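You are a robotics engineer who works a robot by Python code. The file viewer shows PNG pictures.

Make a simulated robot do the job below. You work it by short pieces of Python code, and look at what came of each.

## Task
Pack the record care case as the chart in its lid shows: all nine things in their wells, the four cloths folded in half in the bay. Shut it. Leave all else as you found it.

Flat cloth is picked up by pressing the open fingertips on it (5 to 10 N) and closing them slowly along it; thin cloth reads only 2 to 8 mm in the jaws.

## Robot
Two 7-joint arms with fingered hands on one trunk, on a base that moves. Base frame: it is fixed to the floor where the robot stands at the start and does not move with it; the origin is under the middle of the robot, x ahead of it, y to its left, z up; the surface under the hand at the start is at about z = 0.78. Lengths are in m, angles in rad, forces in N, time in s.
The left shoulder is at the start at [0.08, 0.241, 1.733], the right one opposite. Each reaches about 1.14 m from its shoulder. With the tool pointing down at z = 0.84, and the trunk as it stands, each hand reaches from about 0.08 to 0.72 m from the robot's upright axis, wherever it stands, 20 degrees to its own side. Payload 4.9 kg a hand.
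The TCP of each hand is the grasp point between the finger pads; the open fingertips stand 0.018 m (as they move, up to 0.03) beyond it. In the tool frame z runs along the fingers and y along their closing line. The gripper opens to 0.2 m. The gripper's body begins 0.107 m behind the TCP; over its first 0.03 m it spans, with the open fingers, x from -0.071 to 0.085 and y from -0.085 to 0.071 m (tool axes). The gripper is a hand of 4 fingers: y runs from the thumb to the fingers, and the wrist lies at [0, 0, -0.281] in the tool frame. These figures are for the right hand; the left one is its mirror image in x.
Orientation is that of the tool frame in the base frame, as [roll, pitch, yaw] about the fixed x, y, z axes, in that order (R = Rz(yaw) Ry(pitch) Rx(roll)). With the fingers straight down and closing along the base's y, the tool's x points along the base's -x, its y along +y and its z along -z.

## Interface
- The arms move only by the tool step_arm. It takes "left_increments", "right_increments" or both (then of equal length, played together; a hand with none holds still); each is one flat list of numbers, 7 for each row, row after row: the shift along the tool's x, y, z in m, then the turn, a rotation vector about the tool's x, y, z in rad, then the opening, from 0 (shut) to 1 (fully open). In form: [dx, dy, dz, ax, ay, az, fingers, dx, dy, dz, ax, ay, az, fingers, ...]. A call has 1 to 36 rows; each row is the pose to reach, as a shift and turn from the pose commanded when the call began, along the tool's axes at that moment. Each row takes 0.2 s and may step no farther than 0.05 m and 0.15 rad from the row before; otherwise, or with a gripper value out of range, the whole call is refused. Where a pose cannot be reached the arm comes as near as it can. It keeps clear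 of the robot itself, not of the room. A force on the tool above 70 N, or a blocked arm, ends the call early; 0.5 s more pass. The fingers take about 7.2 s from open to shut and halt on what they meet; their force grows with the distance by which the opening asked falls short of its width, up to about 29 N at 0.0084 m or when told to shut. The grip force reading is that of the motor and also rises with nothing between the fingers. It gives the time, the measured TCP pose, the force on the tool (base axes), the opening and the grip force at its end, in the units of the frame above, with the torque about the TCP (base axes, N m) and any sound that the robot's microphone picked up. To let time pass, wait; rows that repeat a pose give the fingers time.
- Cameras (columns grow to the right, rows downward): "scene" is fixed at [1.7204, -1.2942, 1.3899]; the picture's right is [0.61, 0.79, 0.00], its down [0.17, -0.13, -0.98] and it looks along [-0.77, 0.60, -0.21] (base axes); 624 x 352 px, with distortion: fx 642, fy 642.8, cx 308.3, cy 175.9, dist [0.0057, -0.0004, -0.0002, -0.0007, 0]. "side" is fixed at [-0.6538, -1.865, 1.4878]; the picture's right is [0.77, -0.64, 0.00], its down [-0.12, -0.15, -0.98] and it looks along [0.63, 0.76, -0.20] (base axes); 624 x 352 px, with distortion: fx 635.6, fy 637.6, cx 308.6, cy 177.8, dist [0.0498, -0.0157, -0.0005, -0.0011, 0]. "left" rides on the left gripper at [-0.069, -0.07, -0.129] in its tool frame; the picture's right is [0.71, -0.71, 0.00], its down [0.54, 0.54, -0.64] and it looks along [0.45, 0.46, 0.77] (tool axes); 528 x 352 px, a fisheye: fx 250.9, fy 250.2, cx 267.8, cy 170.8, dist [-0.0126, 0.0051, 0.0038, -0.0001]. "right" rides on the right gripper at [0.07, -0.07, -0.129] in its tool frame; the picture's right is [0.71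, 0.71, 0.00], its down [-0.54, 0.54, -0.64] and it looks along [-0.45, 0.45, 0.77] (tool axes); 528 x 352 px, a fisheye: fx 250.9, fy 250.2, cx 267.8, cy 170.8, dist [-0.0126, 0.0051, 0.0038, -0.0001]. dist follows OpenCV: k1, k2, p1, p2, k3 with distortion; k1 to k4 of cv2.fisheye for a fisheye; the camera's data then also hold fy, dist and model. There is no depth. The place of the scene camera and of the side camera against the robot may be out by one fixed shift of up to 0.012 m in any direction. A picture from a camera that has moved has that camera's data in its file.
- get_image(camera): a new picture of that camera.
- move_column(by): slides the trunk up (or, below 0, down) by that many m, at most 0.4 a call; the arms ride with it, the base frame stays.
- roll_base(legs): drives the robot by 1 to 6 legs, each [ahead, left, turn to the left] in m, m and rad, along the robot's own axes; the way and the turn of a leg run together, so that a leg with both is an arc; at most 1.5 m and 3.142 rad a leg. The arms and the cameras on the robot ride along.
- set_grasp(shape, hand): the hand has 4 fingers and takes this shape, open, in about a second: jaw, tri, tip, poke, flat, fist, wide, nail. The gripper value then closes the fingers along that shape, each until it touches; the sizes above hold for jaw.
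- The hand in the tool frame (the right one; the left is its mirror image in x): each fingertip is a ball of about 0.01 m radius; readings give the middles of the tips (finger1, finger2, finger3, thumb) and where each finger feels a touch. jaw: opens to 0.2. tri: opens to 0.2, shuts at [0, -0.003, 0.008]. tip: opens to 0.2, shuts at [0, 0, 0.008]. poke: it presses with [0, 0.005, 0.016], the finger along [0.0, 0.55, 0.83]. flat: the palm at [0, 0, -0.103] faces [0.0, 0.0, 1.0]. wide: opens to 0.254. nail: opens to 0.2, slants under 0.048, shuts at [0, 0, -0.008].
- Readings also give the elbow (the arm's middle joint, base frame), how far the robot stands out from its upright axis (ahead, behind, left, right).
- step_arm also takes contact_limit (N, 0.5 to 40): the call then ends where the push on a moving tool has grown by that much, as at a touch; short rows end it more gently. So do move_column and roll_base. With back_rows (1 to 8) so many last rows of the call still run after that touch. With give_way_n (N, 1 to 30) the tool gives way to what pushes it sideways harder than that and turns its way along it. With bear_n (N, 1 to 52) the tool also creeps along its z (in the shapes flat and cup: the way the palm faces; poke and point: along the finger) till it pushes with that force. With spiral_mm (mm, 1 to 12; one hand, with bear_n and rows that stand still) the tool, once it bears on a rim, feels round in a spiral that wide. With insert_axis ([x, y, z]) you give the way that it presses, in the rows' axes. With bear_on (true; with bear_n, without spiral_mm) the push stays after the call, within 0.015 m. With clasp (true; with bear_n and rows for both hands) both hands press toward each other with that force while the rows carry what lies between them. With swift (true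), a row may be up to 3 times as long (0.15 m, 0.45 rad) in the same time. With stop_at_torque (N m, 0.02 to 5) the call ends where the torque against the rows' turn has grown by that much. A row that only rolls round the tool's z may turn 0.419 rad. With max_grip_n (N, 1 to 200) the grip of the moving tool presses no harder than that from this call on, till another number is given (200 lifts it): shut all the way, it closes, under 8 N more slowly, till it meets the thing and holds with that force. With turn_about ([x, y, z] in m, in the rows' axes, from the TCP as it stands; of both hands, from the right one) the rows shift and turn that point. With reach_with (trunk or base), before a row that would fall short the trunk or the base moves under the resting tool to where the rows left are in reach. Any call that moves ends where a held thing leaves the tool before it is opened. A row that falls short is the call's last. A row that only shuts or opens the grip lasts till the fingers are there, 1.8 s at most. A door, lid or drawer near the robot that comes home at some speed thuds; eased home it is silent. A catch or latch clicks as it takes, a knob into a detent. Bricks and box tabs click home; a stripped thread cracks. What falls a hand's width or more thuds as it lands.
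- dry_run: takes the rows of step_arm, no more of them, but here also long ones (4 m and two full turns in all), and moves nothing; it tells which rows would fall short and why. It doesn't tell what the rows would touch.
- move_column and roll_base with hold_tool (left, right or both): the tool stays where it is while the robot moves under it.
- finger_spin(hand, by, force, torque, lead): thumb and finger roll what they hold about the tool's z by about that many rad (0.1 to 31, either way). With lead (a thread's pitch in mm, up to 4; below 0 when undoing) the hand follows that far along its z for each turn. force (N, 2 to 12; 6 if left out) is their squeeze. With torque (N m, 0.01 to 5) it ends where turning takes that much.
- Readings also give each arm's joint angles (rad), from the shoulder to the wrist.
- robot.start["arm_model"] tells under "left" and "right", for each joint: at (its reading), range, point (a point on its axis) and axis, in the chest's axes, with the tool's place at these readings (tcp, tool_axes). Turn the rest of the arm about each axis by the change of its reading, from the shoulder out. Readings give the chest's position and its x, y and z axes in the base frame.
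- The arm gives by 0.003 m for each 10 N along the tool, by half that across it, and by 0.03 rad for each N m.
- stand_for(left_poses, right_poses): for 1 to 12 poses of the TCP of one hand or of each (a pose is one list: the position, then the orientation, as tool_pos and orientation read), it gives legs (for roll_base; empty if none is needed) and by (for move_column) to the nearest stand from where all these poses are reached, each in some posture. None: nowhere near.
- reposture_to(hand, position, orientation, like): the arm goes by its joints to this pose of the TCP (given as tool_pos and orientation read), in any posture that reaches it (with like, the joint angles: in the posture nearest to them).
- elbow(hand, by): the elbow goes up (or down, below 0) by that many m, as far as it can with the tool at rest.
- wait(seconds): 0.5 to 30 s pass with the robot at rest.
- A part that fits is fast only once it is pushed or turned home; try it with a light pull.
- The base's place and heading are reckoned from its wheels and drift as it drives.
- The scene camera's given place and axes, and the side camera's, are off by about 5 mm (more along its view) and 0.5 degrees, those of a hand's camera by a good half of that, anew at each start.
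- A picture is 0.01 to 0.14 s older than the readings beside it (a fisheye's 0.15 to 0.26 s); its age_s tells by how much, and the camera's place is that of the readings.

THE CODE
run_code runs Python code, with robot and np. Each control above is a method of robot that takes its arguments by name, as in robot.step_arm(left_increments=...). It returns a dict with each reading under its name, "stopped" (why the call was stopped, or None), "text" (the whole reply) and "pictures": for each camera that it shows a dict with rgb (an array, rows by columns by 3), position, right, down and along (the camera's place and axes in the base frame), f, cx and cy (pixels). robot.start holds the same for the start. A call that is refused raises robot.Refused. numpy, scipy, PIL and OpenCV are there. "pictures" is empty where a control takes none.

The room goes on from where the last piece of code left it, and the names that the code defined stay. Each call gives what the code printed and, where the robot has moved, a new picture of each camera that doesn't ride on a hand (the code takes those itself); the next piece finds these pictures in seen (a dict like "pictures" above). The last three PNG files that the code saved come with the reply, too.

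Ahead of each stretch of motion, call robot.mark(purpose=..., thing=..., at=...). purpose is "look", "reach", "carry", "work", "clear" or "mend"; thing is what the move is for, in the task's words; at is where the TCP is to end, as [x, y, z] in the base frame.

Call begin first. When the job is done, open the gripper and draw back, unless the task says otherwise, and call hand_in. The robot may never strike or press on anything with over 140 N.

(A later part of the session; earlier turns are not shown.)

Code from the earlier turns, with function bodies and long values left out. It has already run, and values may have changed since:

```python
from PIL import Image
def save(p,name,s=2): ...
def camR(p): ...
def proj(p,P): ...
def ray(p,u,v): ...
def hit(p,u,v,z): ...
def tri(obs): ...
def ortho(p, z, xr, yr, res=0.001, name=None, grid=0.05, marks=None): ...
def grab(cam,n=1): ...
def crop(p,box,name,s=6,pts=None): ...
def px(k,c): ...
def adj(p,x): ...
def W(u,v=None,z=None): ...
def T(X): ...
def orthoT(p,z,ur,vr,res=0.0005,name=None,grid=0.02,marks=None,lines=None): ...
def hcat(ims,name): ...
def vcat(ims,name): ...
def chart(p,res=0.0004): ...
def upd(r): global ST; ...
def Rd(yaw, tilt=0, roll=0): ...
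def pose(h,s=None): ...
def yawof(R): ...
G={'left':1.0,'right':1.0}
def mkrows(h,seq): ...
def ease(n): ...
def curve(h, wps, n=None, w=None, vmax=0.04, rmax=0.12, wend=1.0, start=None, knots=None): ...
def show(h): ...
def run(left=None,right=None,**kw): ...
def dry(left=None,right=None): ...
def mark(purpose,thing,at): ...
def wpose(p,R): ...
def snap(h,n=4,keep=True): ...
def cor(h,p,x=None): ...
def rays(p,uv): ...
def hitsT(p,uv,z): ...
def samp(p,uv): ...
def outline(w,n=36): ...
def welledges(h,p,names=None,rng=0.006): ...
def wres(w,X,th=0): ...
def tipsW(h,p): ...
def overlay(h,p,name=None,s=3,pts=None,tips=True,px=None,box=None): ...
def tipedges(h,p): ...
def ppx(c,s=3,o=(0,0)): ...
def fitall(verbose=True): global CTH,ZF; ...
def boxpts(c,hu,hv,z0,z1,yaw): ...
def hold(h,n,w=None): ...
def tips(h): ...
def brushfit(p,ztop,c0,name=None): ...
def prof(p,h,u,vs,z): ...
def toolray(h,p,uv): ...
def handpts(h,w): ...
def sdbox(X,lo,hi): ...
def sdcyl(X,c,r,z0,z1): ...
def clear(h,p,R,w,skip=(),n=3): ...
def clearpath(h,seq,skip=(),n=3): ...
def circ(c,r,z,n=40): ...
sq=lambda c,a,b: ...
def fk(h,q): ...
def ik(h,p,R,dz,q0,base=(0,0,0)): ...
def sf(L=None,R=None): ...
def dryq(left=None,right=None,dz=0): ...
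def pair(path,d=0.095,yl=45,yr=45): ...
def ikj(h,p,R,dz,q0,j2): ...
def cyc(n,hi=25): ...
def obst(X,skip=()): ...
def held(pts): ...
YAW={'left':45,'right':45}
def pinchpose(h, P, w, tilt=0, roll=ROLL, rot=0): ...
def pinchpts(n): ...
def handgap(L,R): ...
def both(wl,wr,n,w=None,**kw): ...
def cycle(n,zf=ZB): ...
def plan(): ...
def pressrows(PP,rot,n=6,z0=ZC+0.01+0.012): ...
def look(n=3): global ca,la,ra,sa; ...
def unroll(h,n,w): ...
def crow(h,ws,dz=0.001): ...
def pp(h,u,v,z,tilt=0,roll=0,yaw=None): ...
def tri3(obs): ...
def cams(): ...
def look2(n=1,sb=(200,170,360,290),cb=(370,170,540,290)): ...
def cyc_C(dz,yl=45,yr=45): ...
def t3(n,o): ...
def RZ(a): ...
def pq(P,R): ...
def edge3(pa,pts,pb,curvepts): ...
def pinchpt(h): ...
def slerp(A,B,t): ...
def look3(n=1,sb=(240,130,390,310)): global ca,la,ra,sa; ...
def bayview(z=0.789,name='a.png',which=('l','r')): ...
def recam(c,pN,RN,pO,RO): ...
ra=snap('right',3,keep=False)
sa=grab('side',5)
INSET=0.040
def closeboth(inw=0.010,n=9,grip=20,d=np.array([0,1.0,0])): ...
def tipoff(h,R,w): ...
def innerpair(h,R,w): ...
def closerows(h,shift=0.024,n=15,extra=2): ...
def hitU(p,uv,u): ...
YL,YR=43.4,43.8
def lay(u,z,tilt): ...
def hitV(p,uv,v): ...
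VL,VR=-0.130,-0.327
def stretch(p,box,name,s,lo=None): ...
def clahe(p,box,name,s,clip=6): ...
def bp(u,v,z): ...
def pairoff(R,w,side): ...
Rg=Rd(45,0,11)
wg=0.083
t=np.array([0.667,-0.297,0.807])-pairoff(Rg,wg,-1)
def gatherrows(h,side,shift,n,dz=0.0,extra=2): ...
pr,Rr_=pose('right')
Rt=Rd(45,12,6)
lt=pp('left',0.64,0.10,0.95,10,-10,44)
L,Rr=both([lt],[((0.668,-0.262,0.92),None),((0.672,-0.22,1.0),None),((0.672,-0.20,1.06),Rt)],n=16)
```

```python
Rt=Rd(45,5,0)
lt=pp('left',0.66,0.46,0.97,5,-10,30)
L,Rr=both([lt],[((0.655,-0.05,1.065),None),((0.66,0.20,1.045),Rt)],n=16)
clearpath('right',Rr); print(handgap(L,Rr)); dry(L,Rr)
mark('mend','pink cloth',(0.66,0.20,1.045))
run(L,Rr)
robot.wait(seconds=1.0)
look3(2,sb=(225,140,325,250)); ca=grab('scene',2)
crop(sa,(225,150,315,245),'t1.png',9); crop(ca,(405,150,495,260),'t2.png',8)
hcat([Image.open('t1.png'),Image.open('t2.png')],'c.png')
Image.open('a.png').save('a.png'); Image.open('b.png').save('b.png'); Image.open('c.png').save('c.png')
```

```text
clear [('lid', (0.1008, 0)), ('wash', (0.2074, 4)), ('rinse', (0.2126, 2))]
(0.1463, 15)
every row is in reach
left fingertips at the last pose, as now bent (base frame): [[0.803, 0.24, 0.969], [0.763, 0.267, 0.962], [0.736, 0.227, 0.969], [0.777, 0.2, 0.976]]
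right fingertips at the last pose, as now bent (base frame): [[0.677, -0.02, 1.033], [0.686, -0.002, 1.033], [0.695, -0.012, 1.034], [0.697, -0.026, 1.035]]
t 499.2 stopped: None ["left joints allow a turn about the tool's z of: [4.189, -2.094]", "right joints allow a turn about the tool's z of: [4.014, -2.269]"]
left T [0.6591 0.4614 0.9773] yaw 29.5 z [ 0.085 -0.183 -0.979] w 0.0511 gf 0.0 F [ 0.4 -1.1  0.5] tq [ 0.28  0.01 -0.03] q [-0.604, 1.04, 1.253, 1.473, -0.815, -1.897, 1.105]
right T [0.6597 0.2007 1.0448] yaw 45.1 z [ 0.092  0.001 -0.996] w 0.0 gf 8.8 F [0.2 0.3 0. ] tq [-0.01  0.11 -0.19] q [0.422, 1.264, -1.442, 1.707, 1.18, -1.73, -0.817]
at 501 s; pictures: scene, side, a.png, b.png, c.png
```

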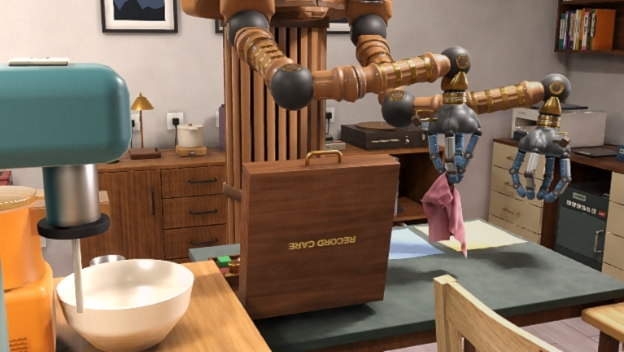

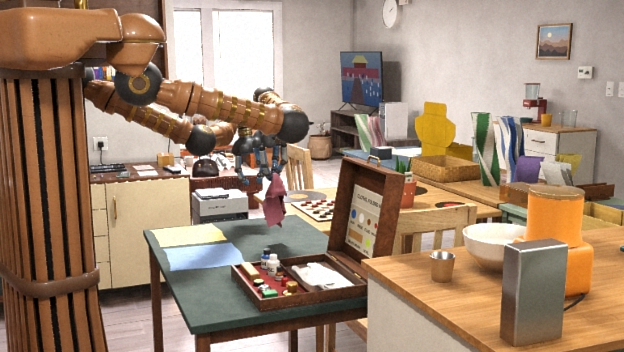

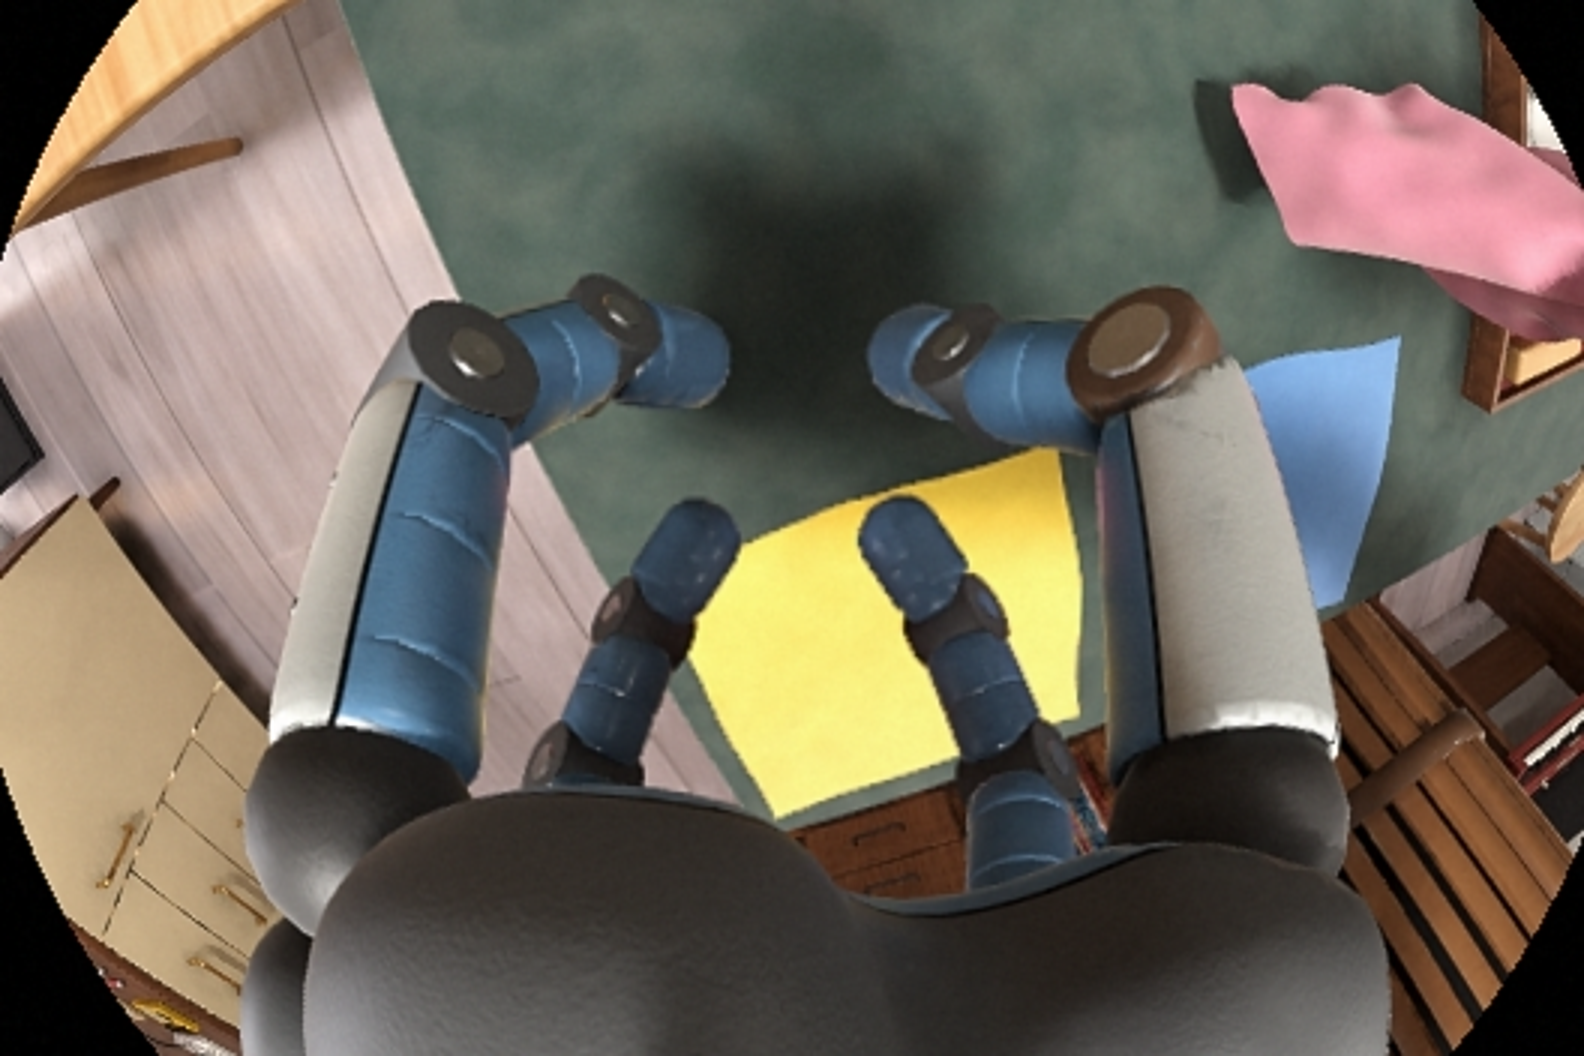

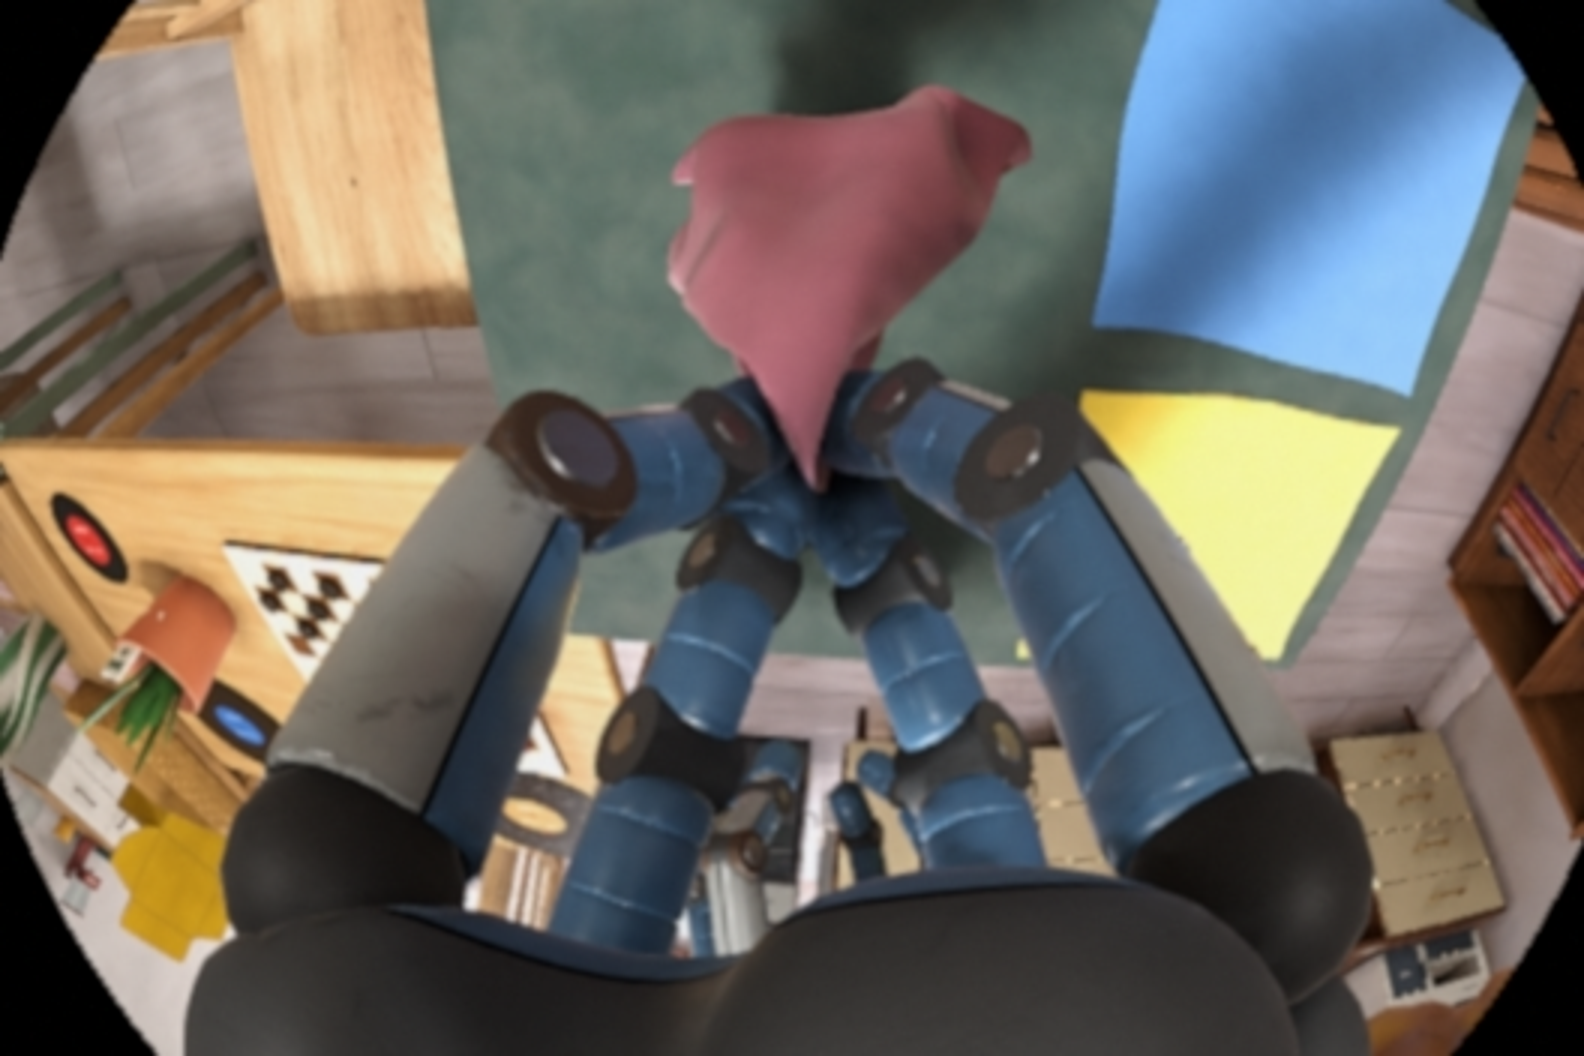

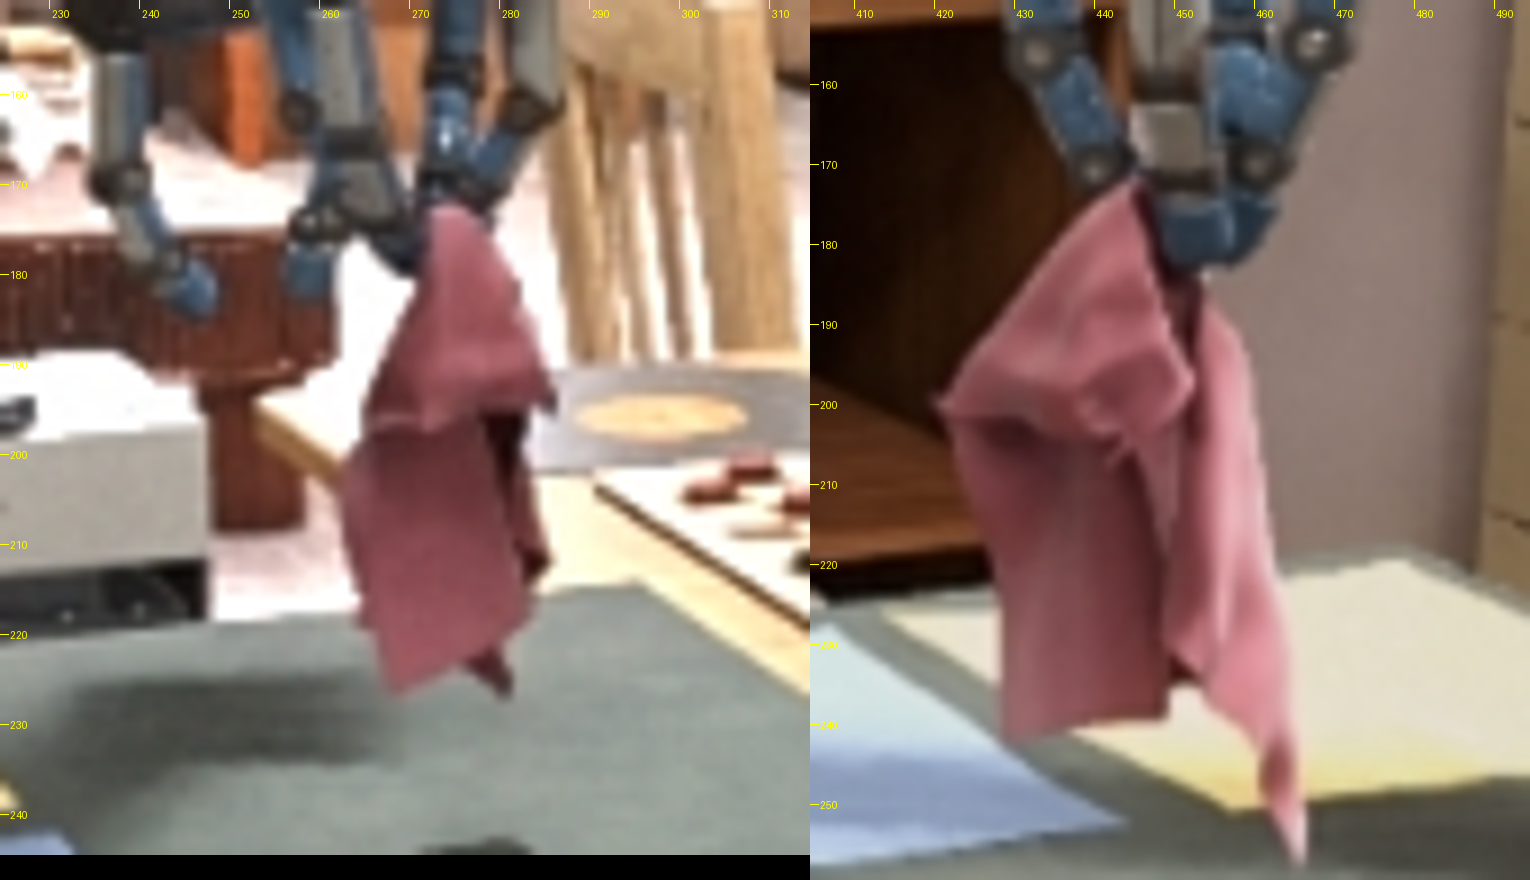

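```python
import inspect
print(G)
sa=grab('side',4); ca=grab('scene',4)
la=snap('left',2,keep=False); ra=snap('right',2,keep=False)
overlay('left',la,'a.png',3,tips=False); overlay('right',ra,'b.png',3,tips=False)
hcat([crop(sa,(200,100,400,300),None,4),crop(ca,(330,110,530,310),None,4)],'c.png')
```

```text
{'left': 0.25, 'right': 0.0}
at 501 s; pictures: a.png, b.png, c.png
```

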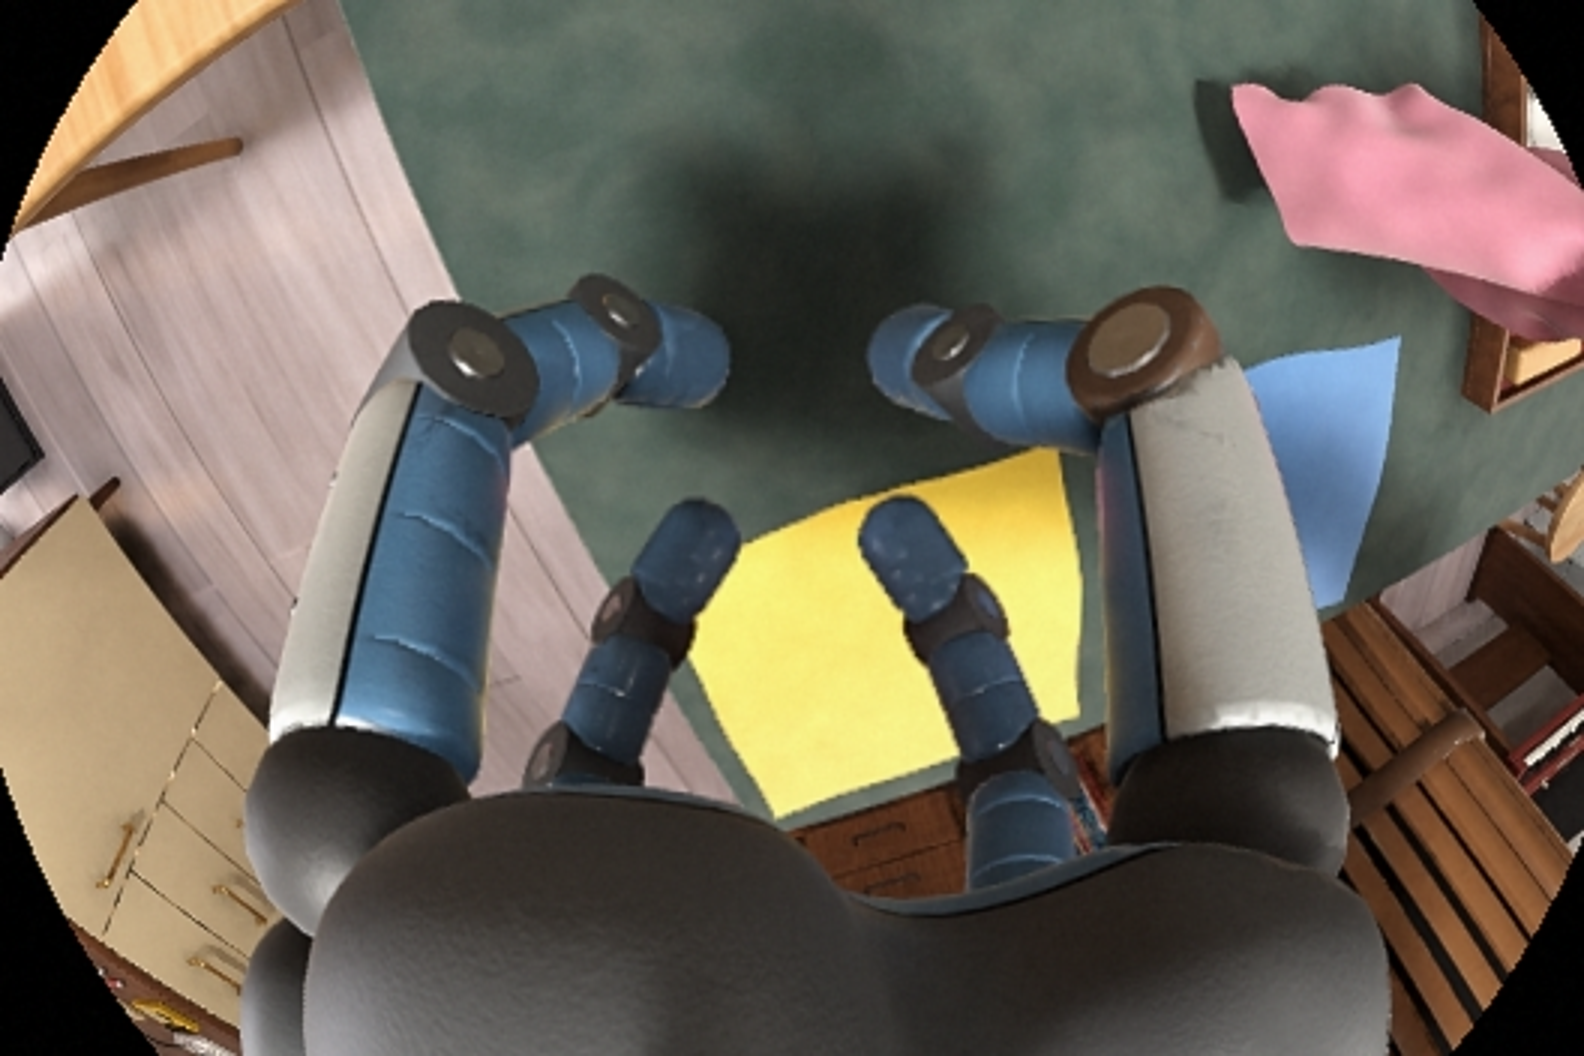

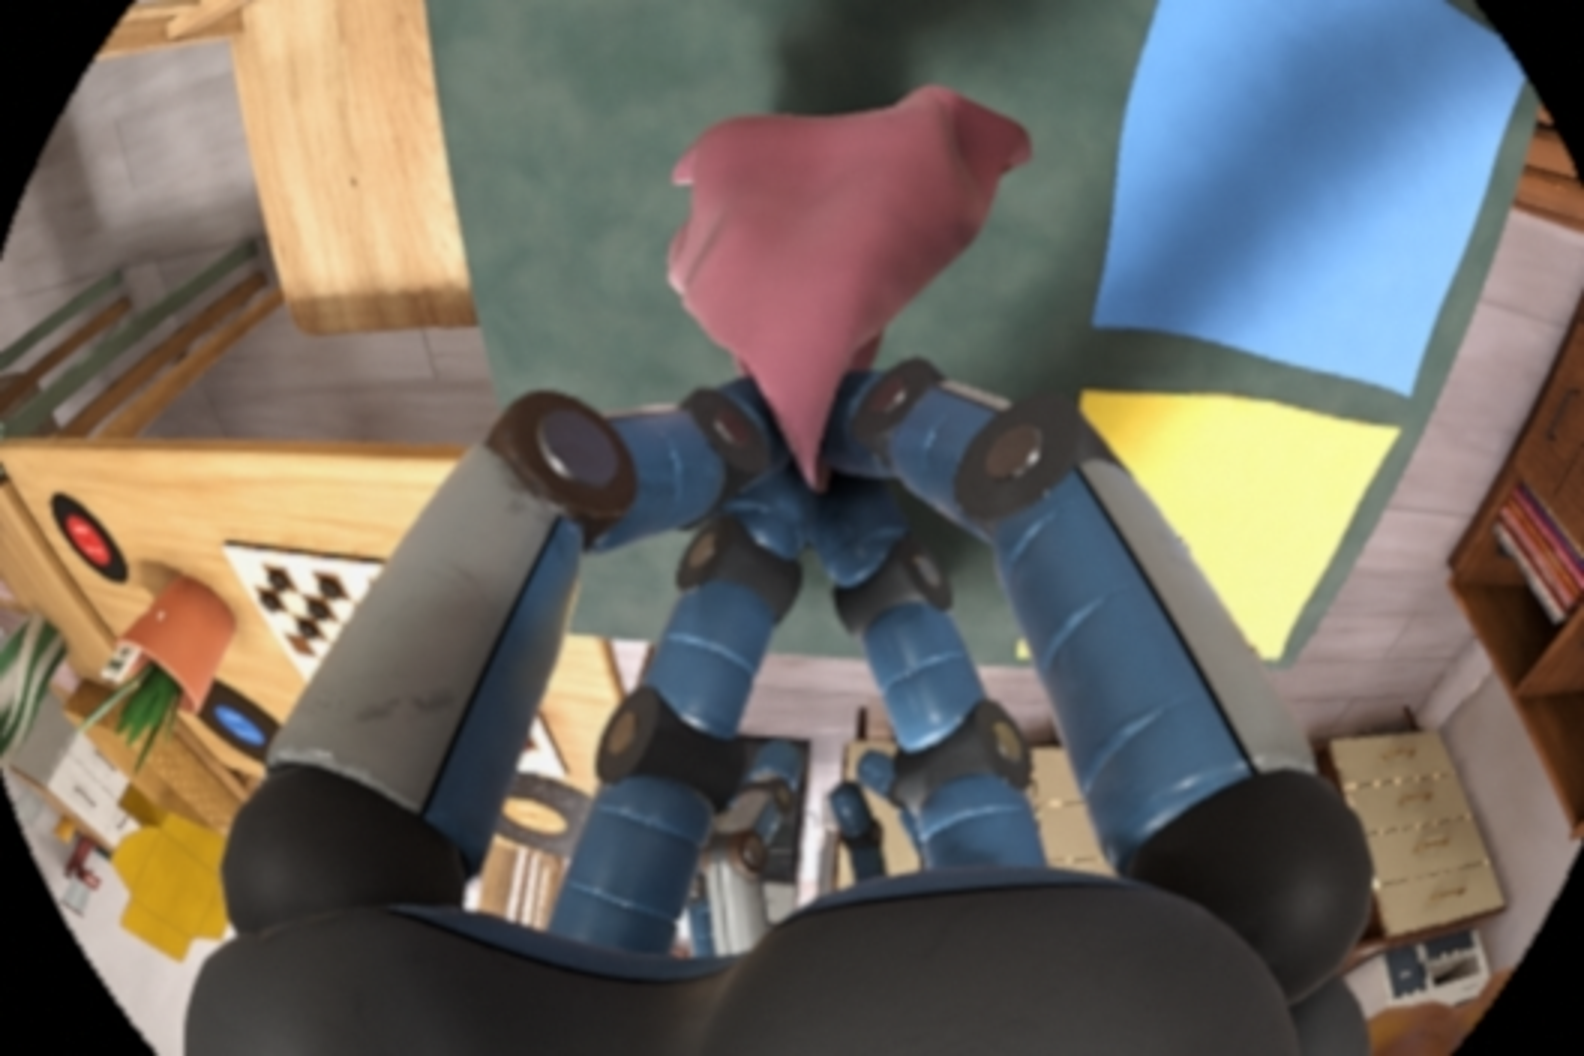

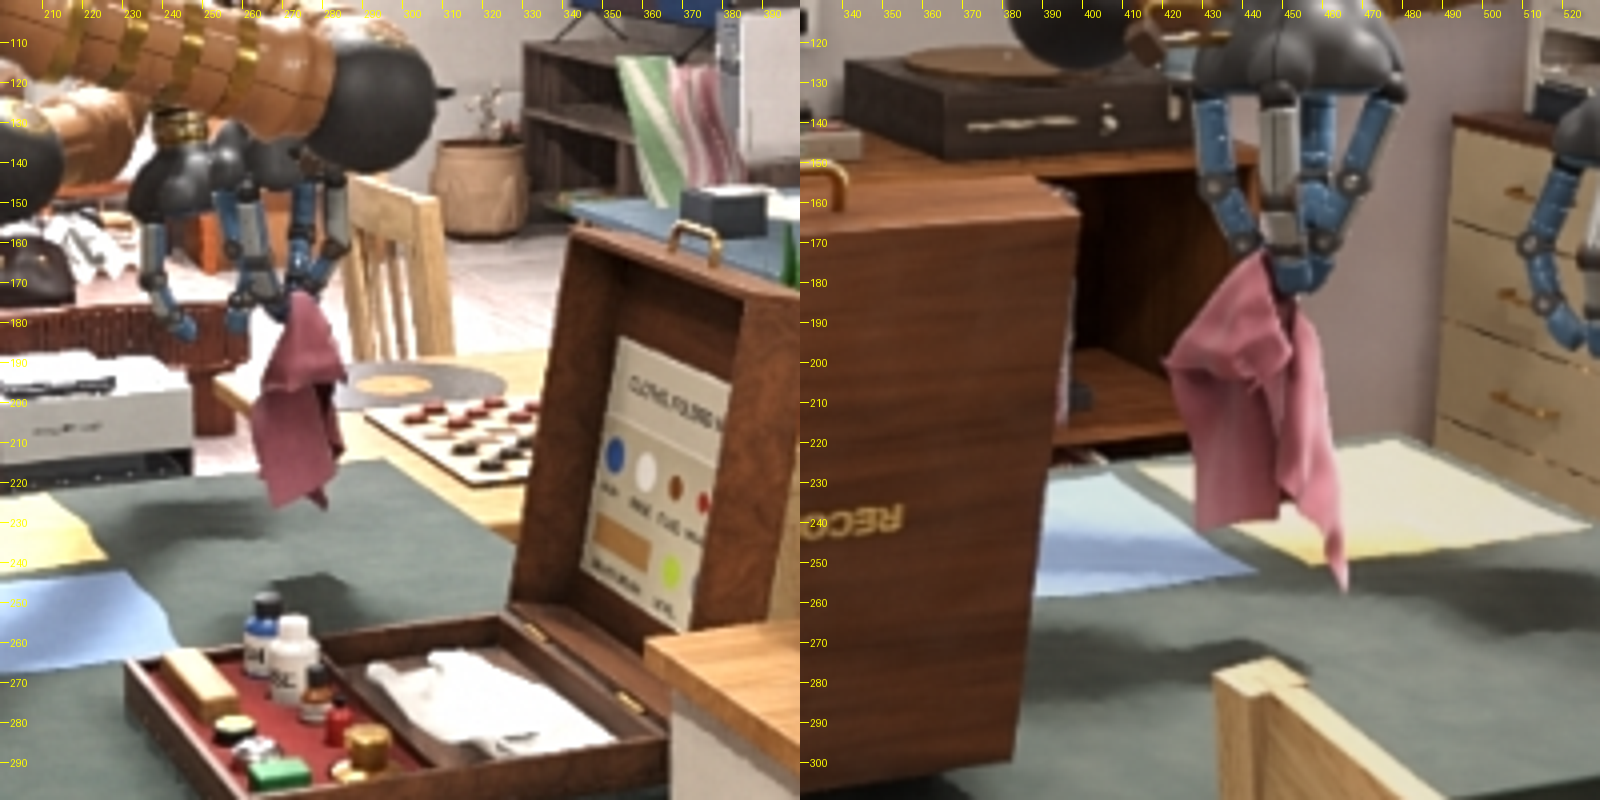

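```python
cl,cr,cs,cc=cams()
print('K1',tri3([(cl,(1235/3,88/3)),(cs,(281,227)),(cc,(466,258))]))
print('K3',tri3([(cs,(268,226)),(cc,(429,242))]))
print('K3 w/ left',tri3([(cs,(268,226)),(cc,(429,242)),(cl,(1295/3,243/3))]))
print('M',tri3([(cc,(450,239)),(cl,(1295/3,243/3))]))
print('K5',tri3([(cc,(450,233)),(cl,(1415/3,85/3)),(cs,(285,212))]))
print('K4',tri3([(cc,(420,200)),(cr,(1030/3,145/3))]),tri3([(cc,(420,200)),(cr,(935/3,90/3))]))
hcat([crop(sa,(250,160,300,240),None,12),crop(ca,(410,165,480,265),None,10)],'a.png')
crop(la,(380,10,528,130),'b.png',9)
crop(ra,(200,10,370,180),'c.png',7)
```

```text
K1 (array([0.7008, 0.2283, 0.8301]), [0.0068, 0.0018, 0.0074])
K3 (array([0.6271, 0.1625, 0.857 ]), [0.0018, 0.0018])
K3 w/ left (array([0.6207, 0.1814, 0.8468]), [0.0133, 0.0135, 0.0162])
M (array([0.632 , 0.2218, 0.8614]), [0.0046, 0.0046])
K5 (array([0.7017, 0.1775, 0.9016]), [0.0016, 0.0033, 0.0033])
K4 (array([0.6048, 0.1404, 0.9676]), [0.0006, 0.0006]) (array([0.6314, 0.1258, 0.9754]), [0.0002, 0.0002])
at 501 s; pictures: a.png, b.png, c.png
```

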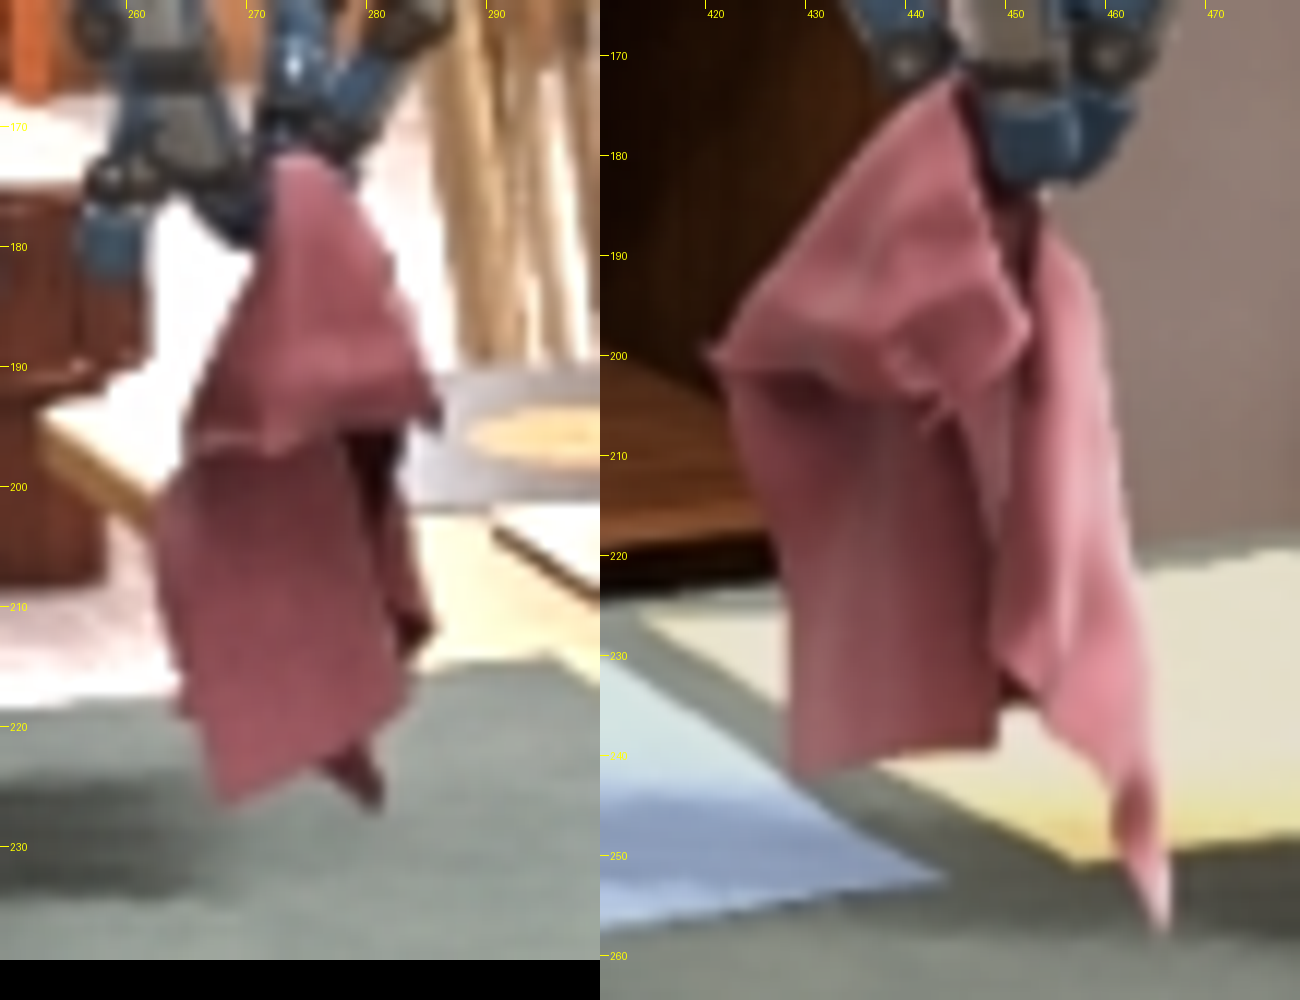

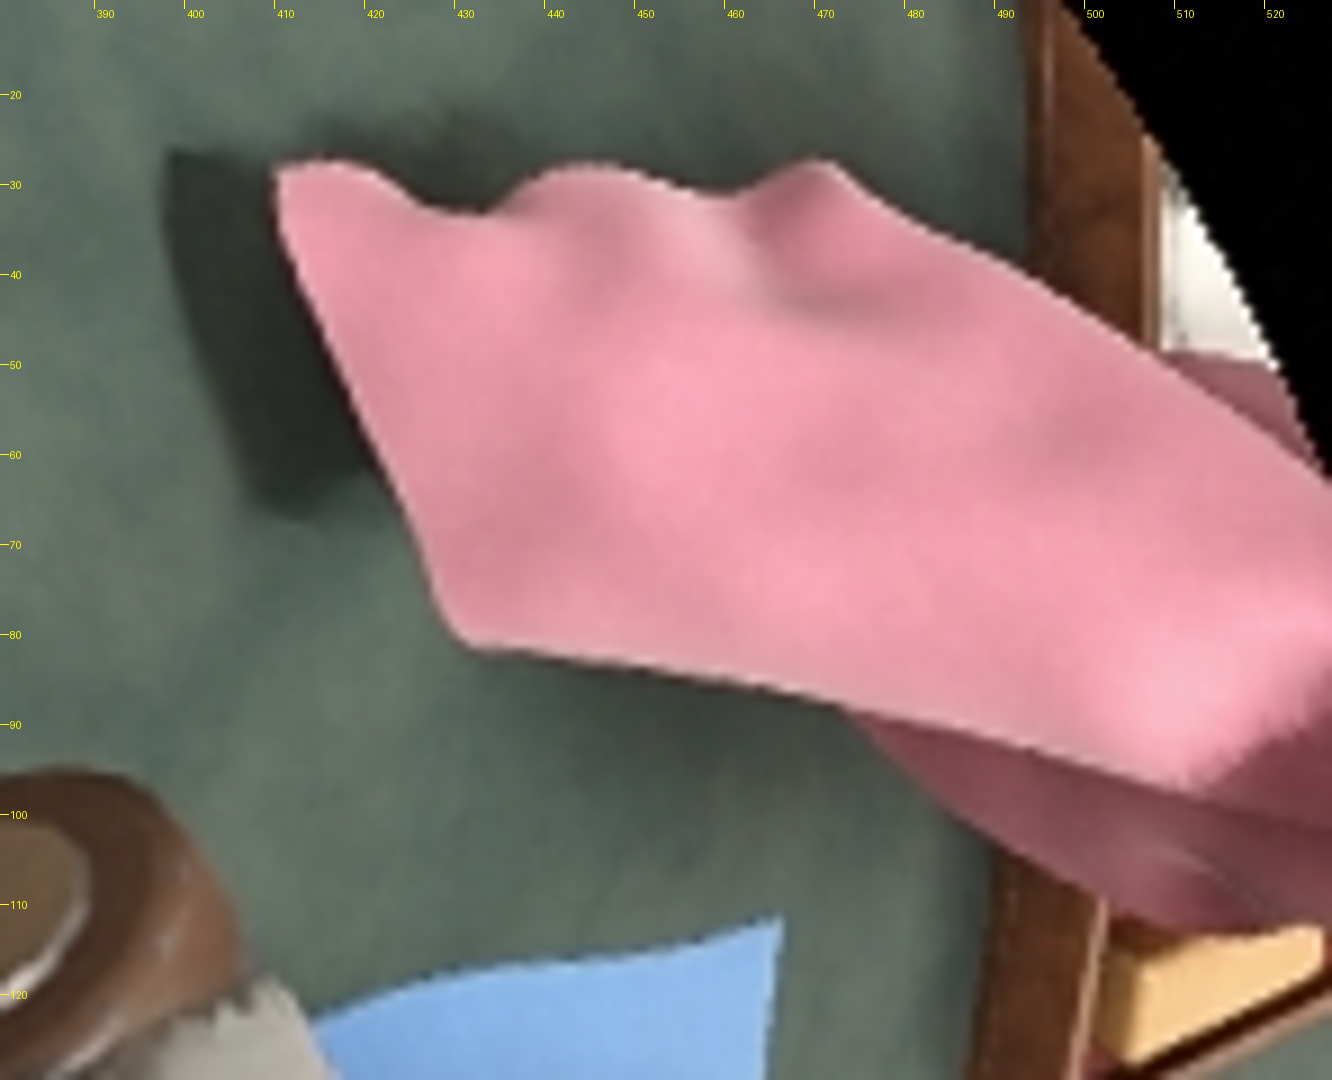

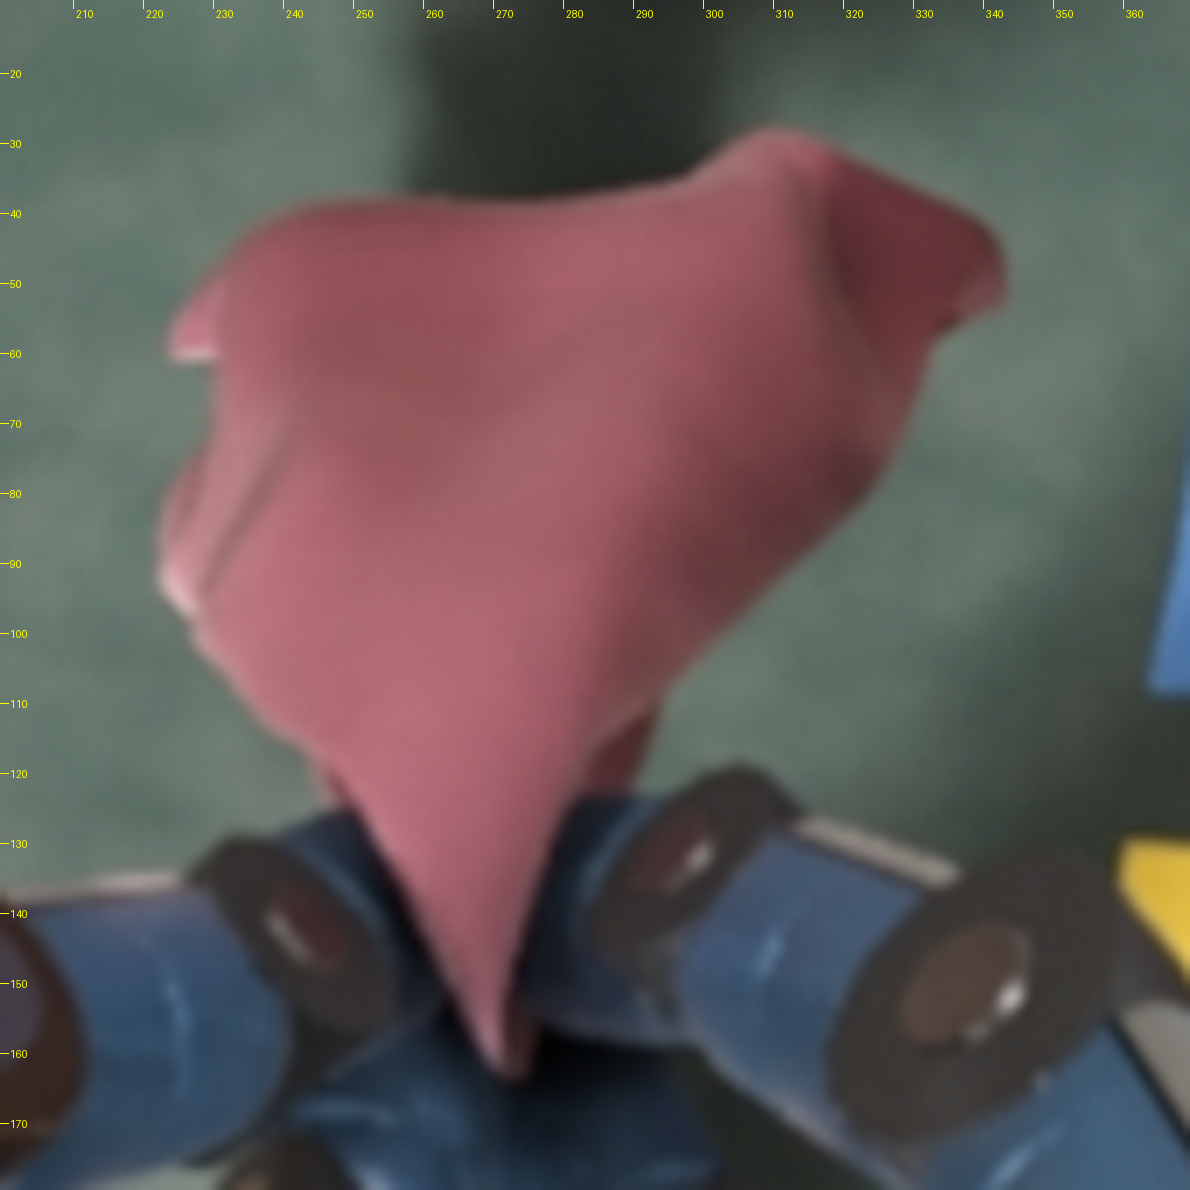

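```python
print(YL,YR,YAW,VL,VR,INSET)
show('left');show('right')
print([j['range'] for j in robot.start['arm_model']['left']['joints']] if 'joints' in robot.start['arm_model']['left'] else robot.start['arm_model']['left'])
R=curve('right',[((0.60,0.14,1.16),Rd(135,5,0))],n=20,w=0.0)
L=curve('left',[((0.60,0.40,1.0),Rd(0,0,-40)),((0.575,0.28,0.99),Rd(-45,0,-70))],n=20,w=0.045)
print(len(L),len(R))
L,R=both([((0.575,0.28,0.99),Rd(-45,0,-70))],[((0.60,0.14,1.16),Rd(135,5,0))],18)
print(len(L)); dry(L,R); print(handgap(L,R)); clearpath('left',L); clearpath('right',R)
```

```text
43.4 43.8 {'left': 45, 'right': 45} -0.13 -0.327 0.04
left T [0.6591 0.4614 0.9773] yaw 29.5 z [ 0.085 -0.183 -0.979] w 0.0511 gf 0.0 F [ 0.4 -1.1  0.5] tq [ 0.28  0.01 -0.03] q [-0.604, 1.04, 1.253, 1.473, -0.815, -1.897, 1.105]
right T [0.6597 0.2007 1.0448] yaw 45.1 z [ 0.092  0.001 -0.996] w 0.0 gf 8.8 F [0.2 0.3 0. ] tq [-0.01  0.11 -0.19] q [0.422, 1.264, -1.442, 1.707, 1.18, -1.73, -0.817]
{'at': [-1.43431, 0.82676, 1.44286, 1.63153, -0.82519, -1.70519, 1.47655], 'range': [[-1.8675, 1.8675], [-1.15192, 2.16421], [-2.56563, 2.56563], [0.03491, 2.56563], [-2.86234, 2.86234], [-2.00713, 2.00713], [-3.00197, 3.00197]], 'point': [[0.076, 0.2468, 0.1098], [0.0762, 0.2464, -0.0005], [0.0899, 0.1483, -0.091], [0.1628, -0.0785, -0.2982], [0.2998, -0.0961, -0.3078], [0.5766, -0.0697, -0.2694], [0.5769, -0.0701, -0.3394]], 'axis': [[-0.0022, 0.0032, 1.0], [-0.9907, -0.1361, -0.0017], [-0.1016, 0.7311, 0.6747], [-0.0366, -0.6805, 0.7319], [-0.9861, -0.094, -0.1367], [0.0941, -0.9955, 0.0061], [-0.0033, 0.0058, 1.0]], 'slides': [False, False, False, False, False, False, False], 'tcp': [0.5776, -0.0714, -0.5501], 'tool_axes': [[-1.0, 0.0, -0.0033], [0.0, 1.0, -0.0058], [0.0033, -0.0058, -1.0]]}
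20 20
18
every row is in reach
left fingertips at the last pose, as now bent (base frame): [[0.651, 0.066, 1.008], [0.657, 0.082, 0.962], [0.61, 0.097, 0.962], [0.605, 0.081, 1.009]]
right fingertips at the last pose, as now bent (base frame): [[0.621, -0.067, 1.151], [0.603, -0.058, 1.148], [0.613, -0.049, 1.149], [0.627, -0.047, 1.151]]
(0.1174, 7)
clear [('lwall', (0.371, 17)), ('div', (0.3715, 17)), ('lid', (0.3748, 17))]
clear [('lid', (0.2095, 5)), ('lwall', (0.3344, 0)), ('wash', (0.3352, 1))]
at 501 s; pictures: scene, side
```

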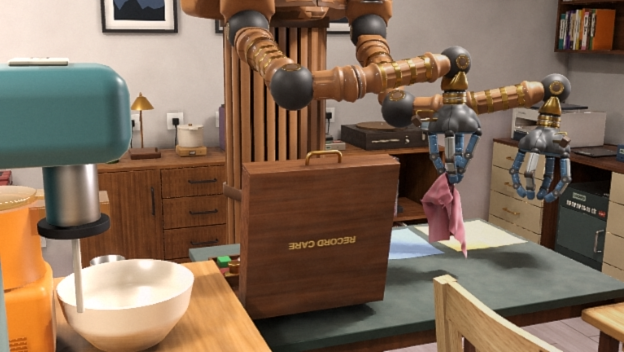

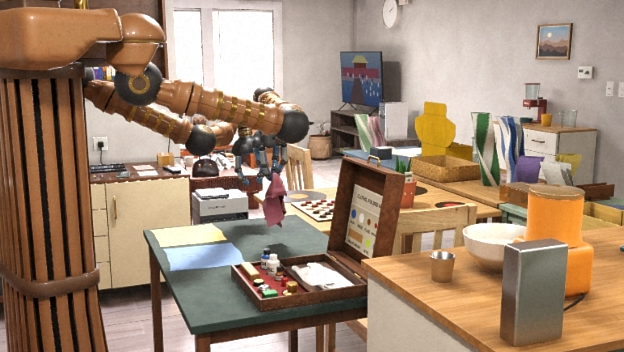

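```python
R=curve('right',[((0.60,0.14,1.16),Rd(135,5,0))],n=20,w=0.0)
L=curve('left',[((0.575,0.26,0.985),Rd(45,0,-70))],n=20,w=0.045)
print(len(L),len(R)); r=dry(L,R); print(handgap(L,R))
if 'every row is in reach' in r['text']:
    mark('mend','pink cloth',(0.575,0.26,0.985))
    run(L,R)
    robot.wait(seconds=0.6)
    look3(2,(220,130,340,260)); ca=grab('scene',3)
    hcat([crop(sa,(220,120,320,240),None,8),crop(ca,(370,110,490,230),None,8)],'c.png')
```

```text
20 20
every row is in reach
left fingertips at the last pose, as now bent (base frame): [[0.65, 0.063, 0.958], [0.604, 0.078, 0.957], [0.599, 0.062, 1.004], [0.646, 0.047, 1.004]]
right fingertips at the last pose, as now bent (base frame): [[0.621, -0.067, 1.151], [0.603, -0.058, 1.148], [0.613, -0.049, 1.149], [0.627, -0.047, 1.151]]
(0.124, 7)
t 505.6 stopped: None ["left joints allow a turn about the tool's z of: [4.014, -1.92]", "right joints allow a turn about the tool's z of: [3.665, -0.698]"]
left T [0.5754 0.2606 0.9836] yaw 19.2 z [ 0.001 -0.938 -0.347] w 0.0444 gf 0.0 F [-0.2 -3.6 -1.2] tq [0.37 0.02 0.02] q [-0.421, 1.536, 2.313, 1.429, -1.372, -2.019, 1.0]
right T [0.6008 0.14   1.1599] yaw 134.9 z [ 0.084 -0.002 -0.996] w 0.0 gf 8.8 F [-1.   0.2  0. ] tq [ 0.1  -0.07 -0.11] q [0.555, 1.525, -1.447, 1.976, 1.491, -1.717, -2.208]
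at 507 s; pictures: scene, side, a.png, b.png, c.png
```

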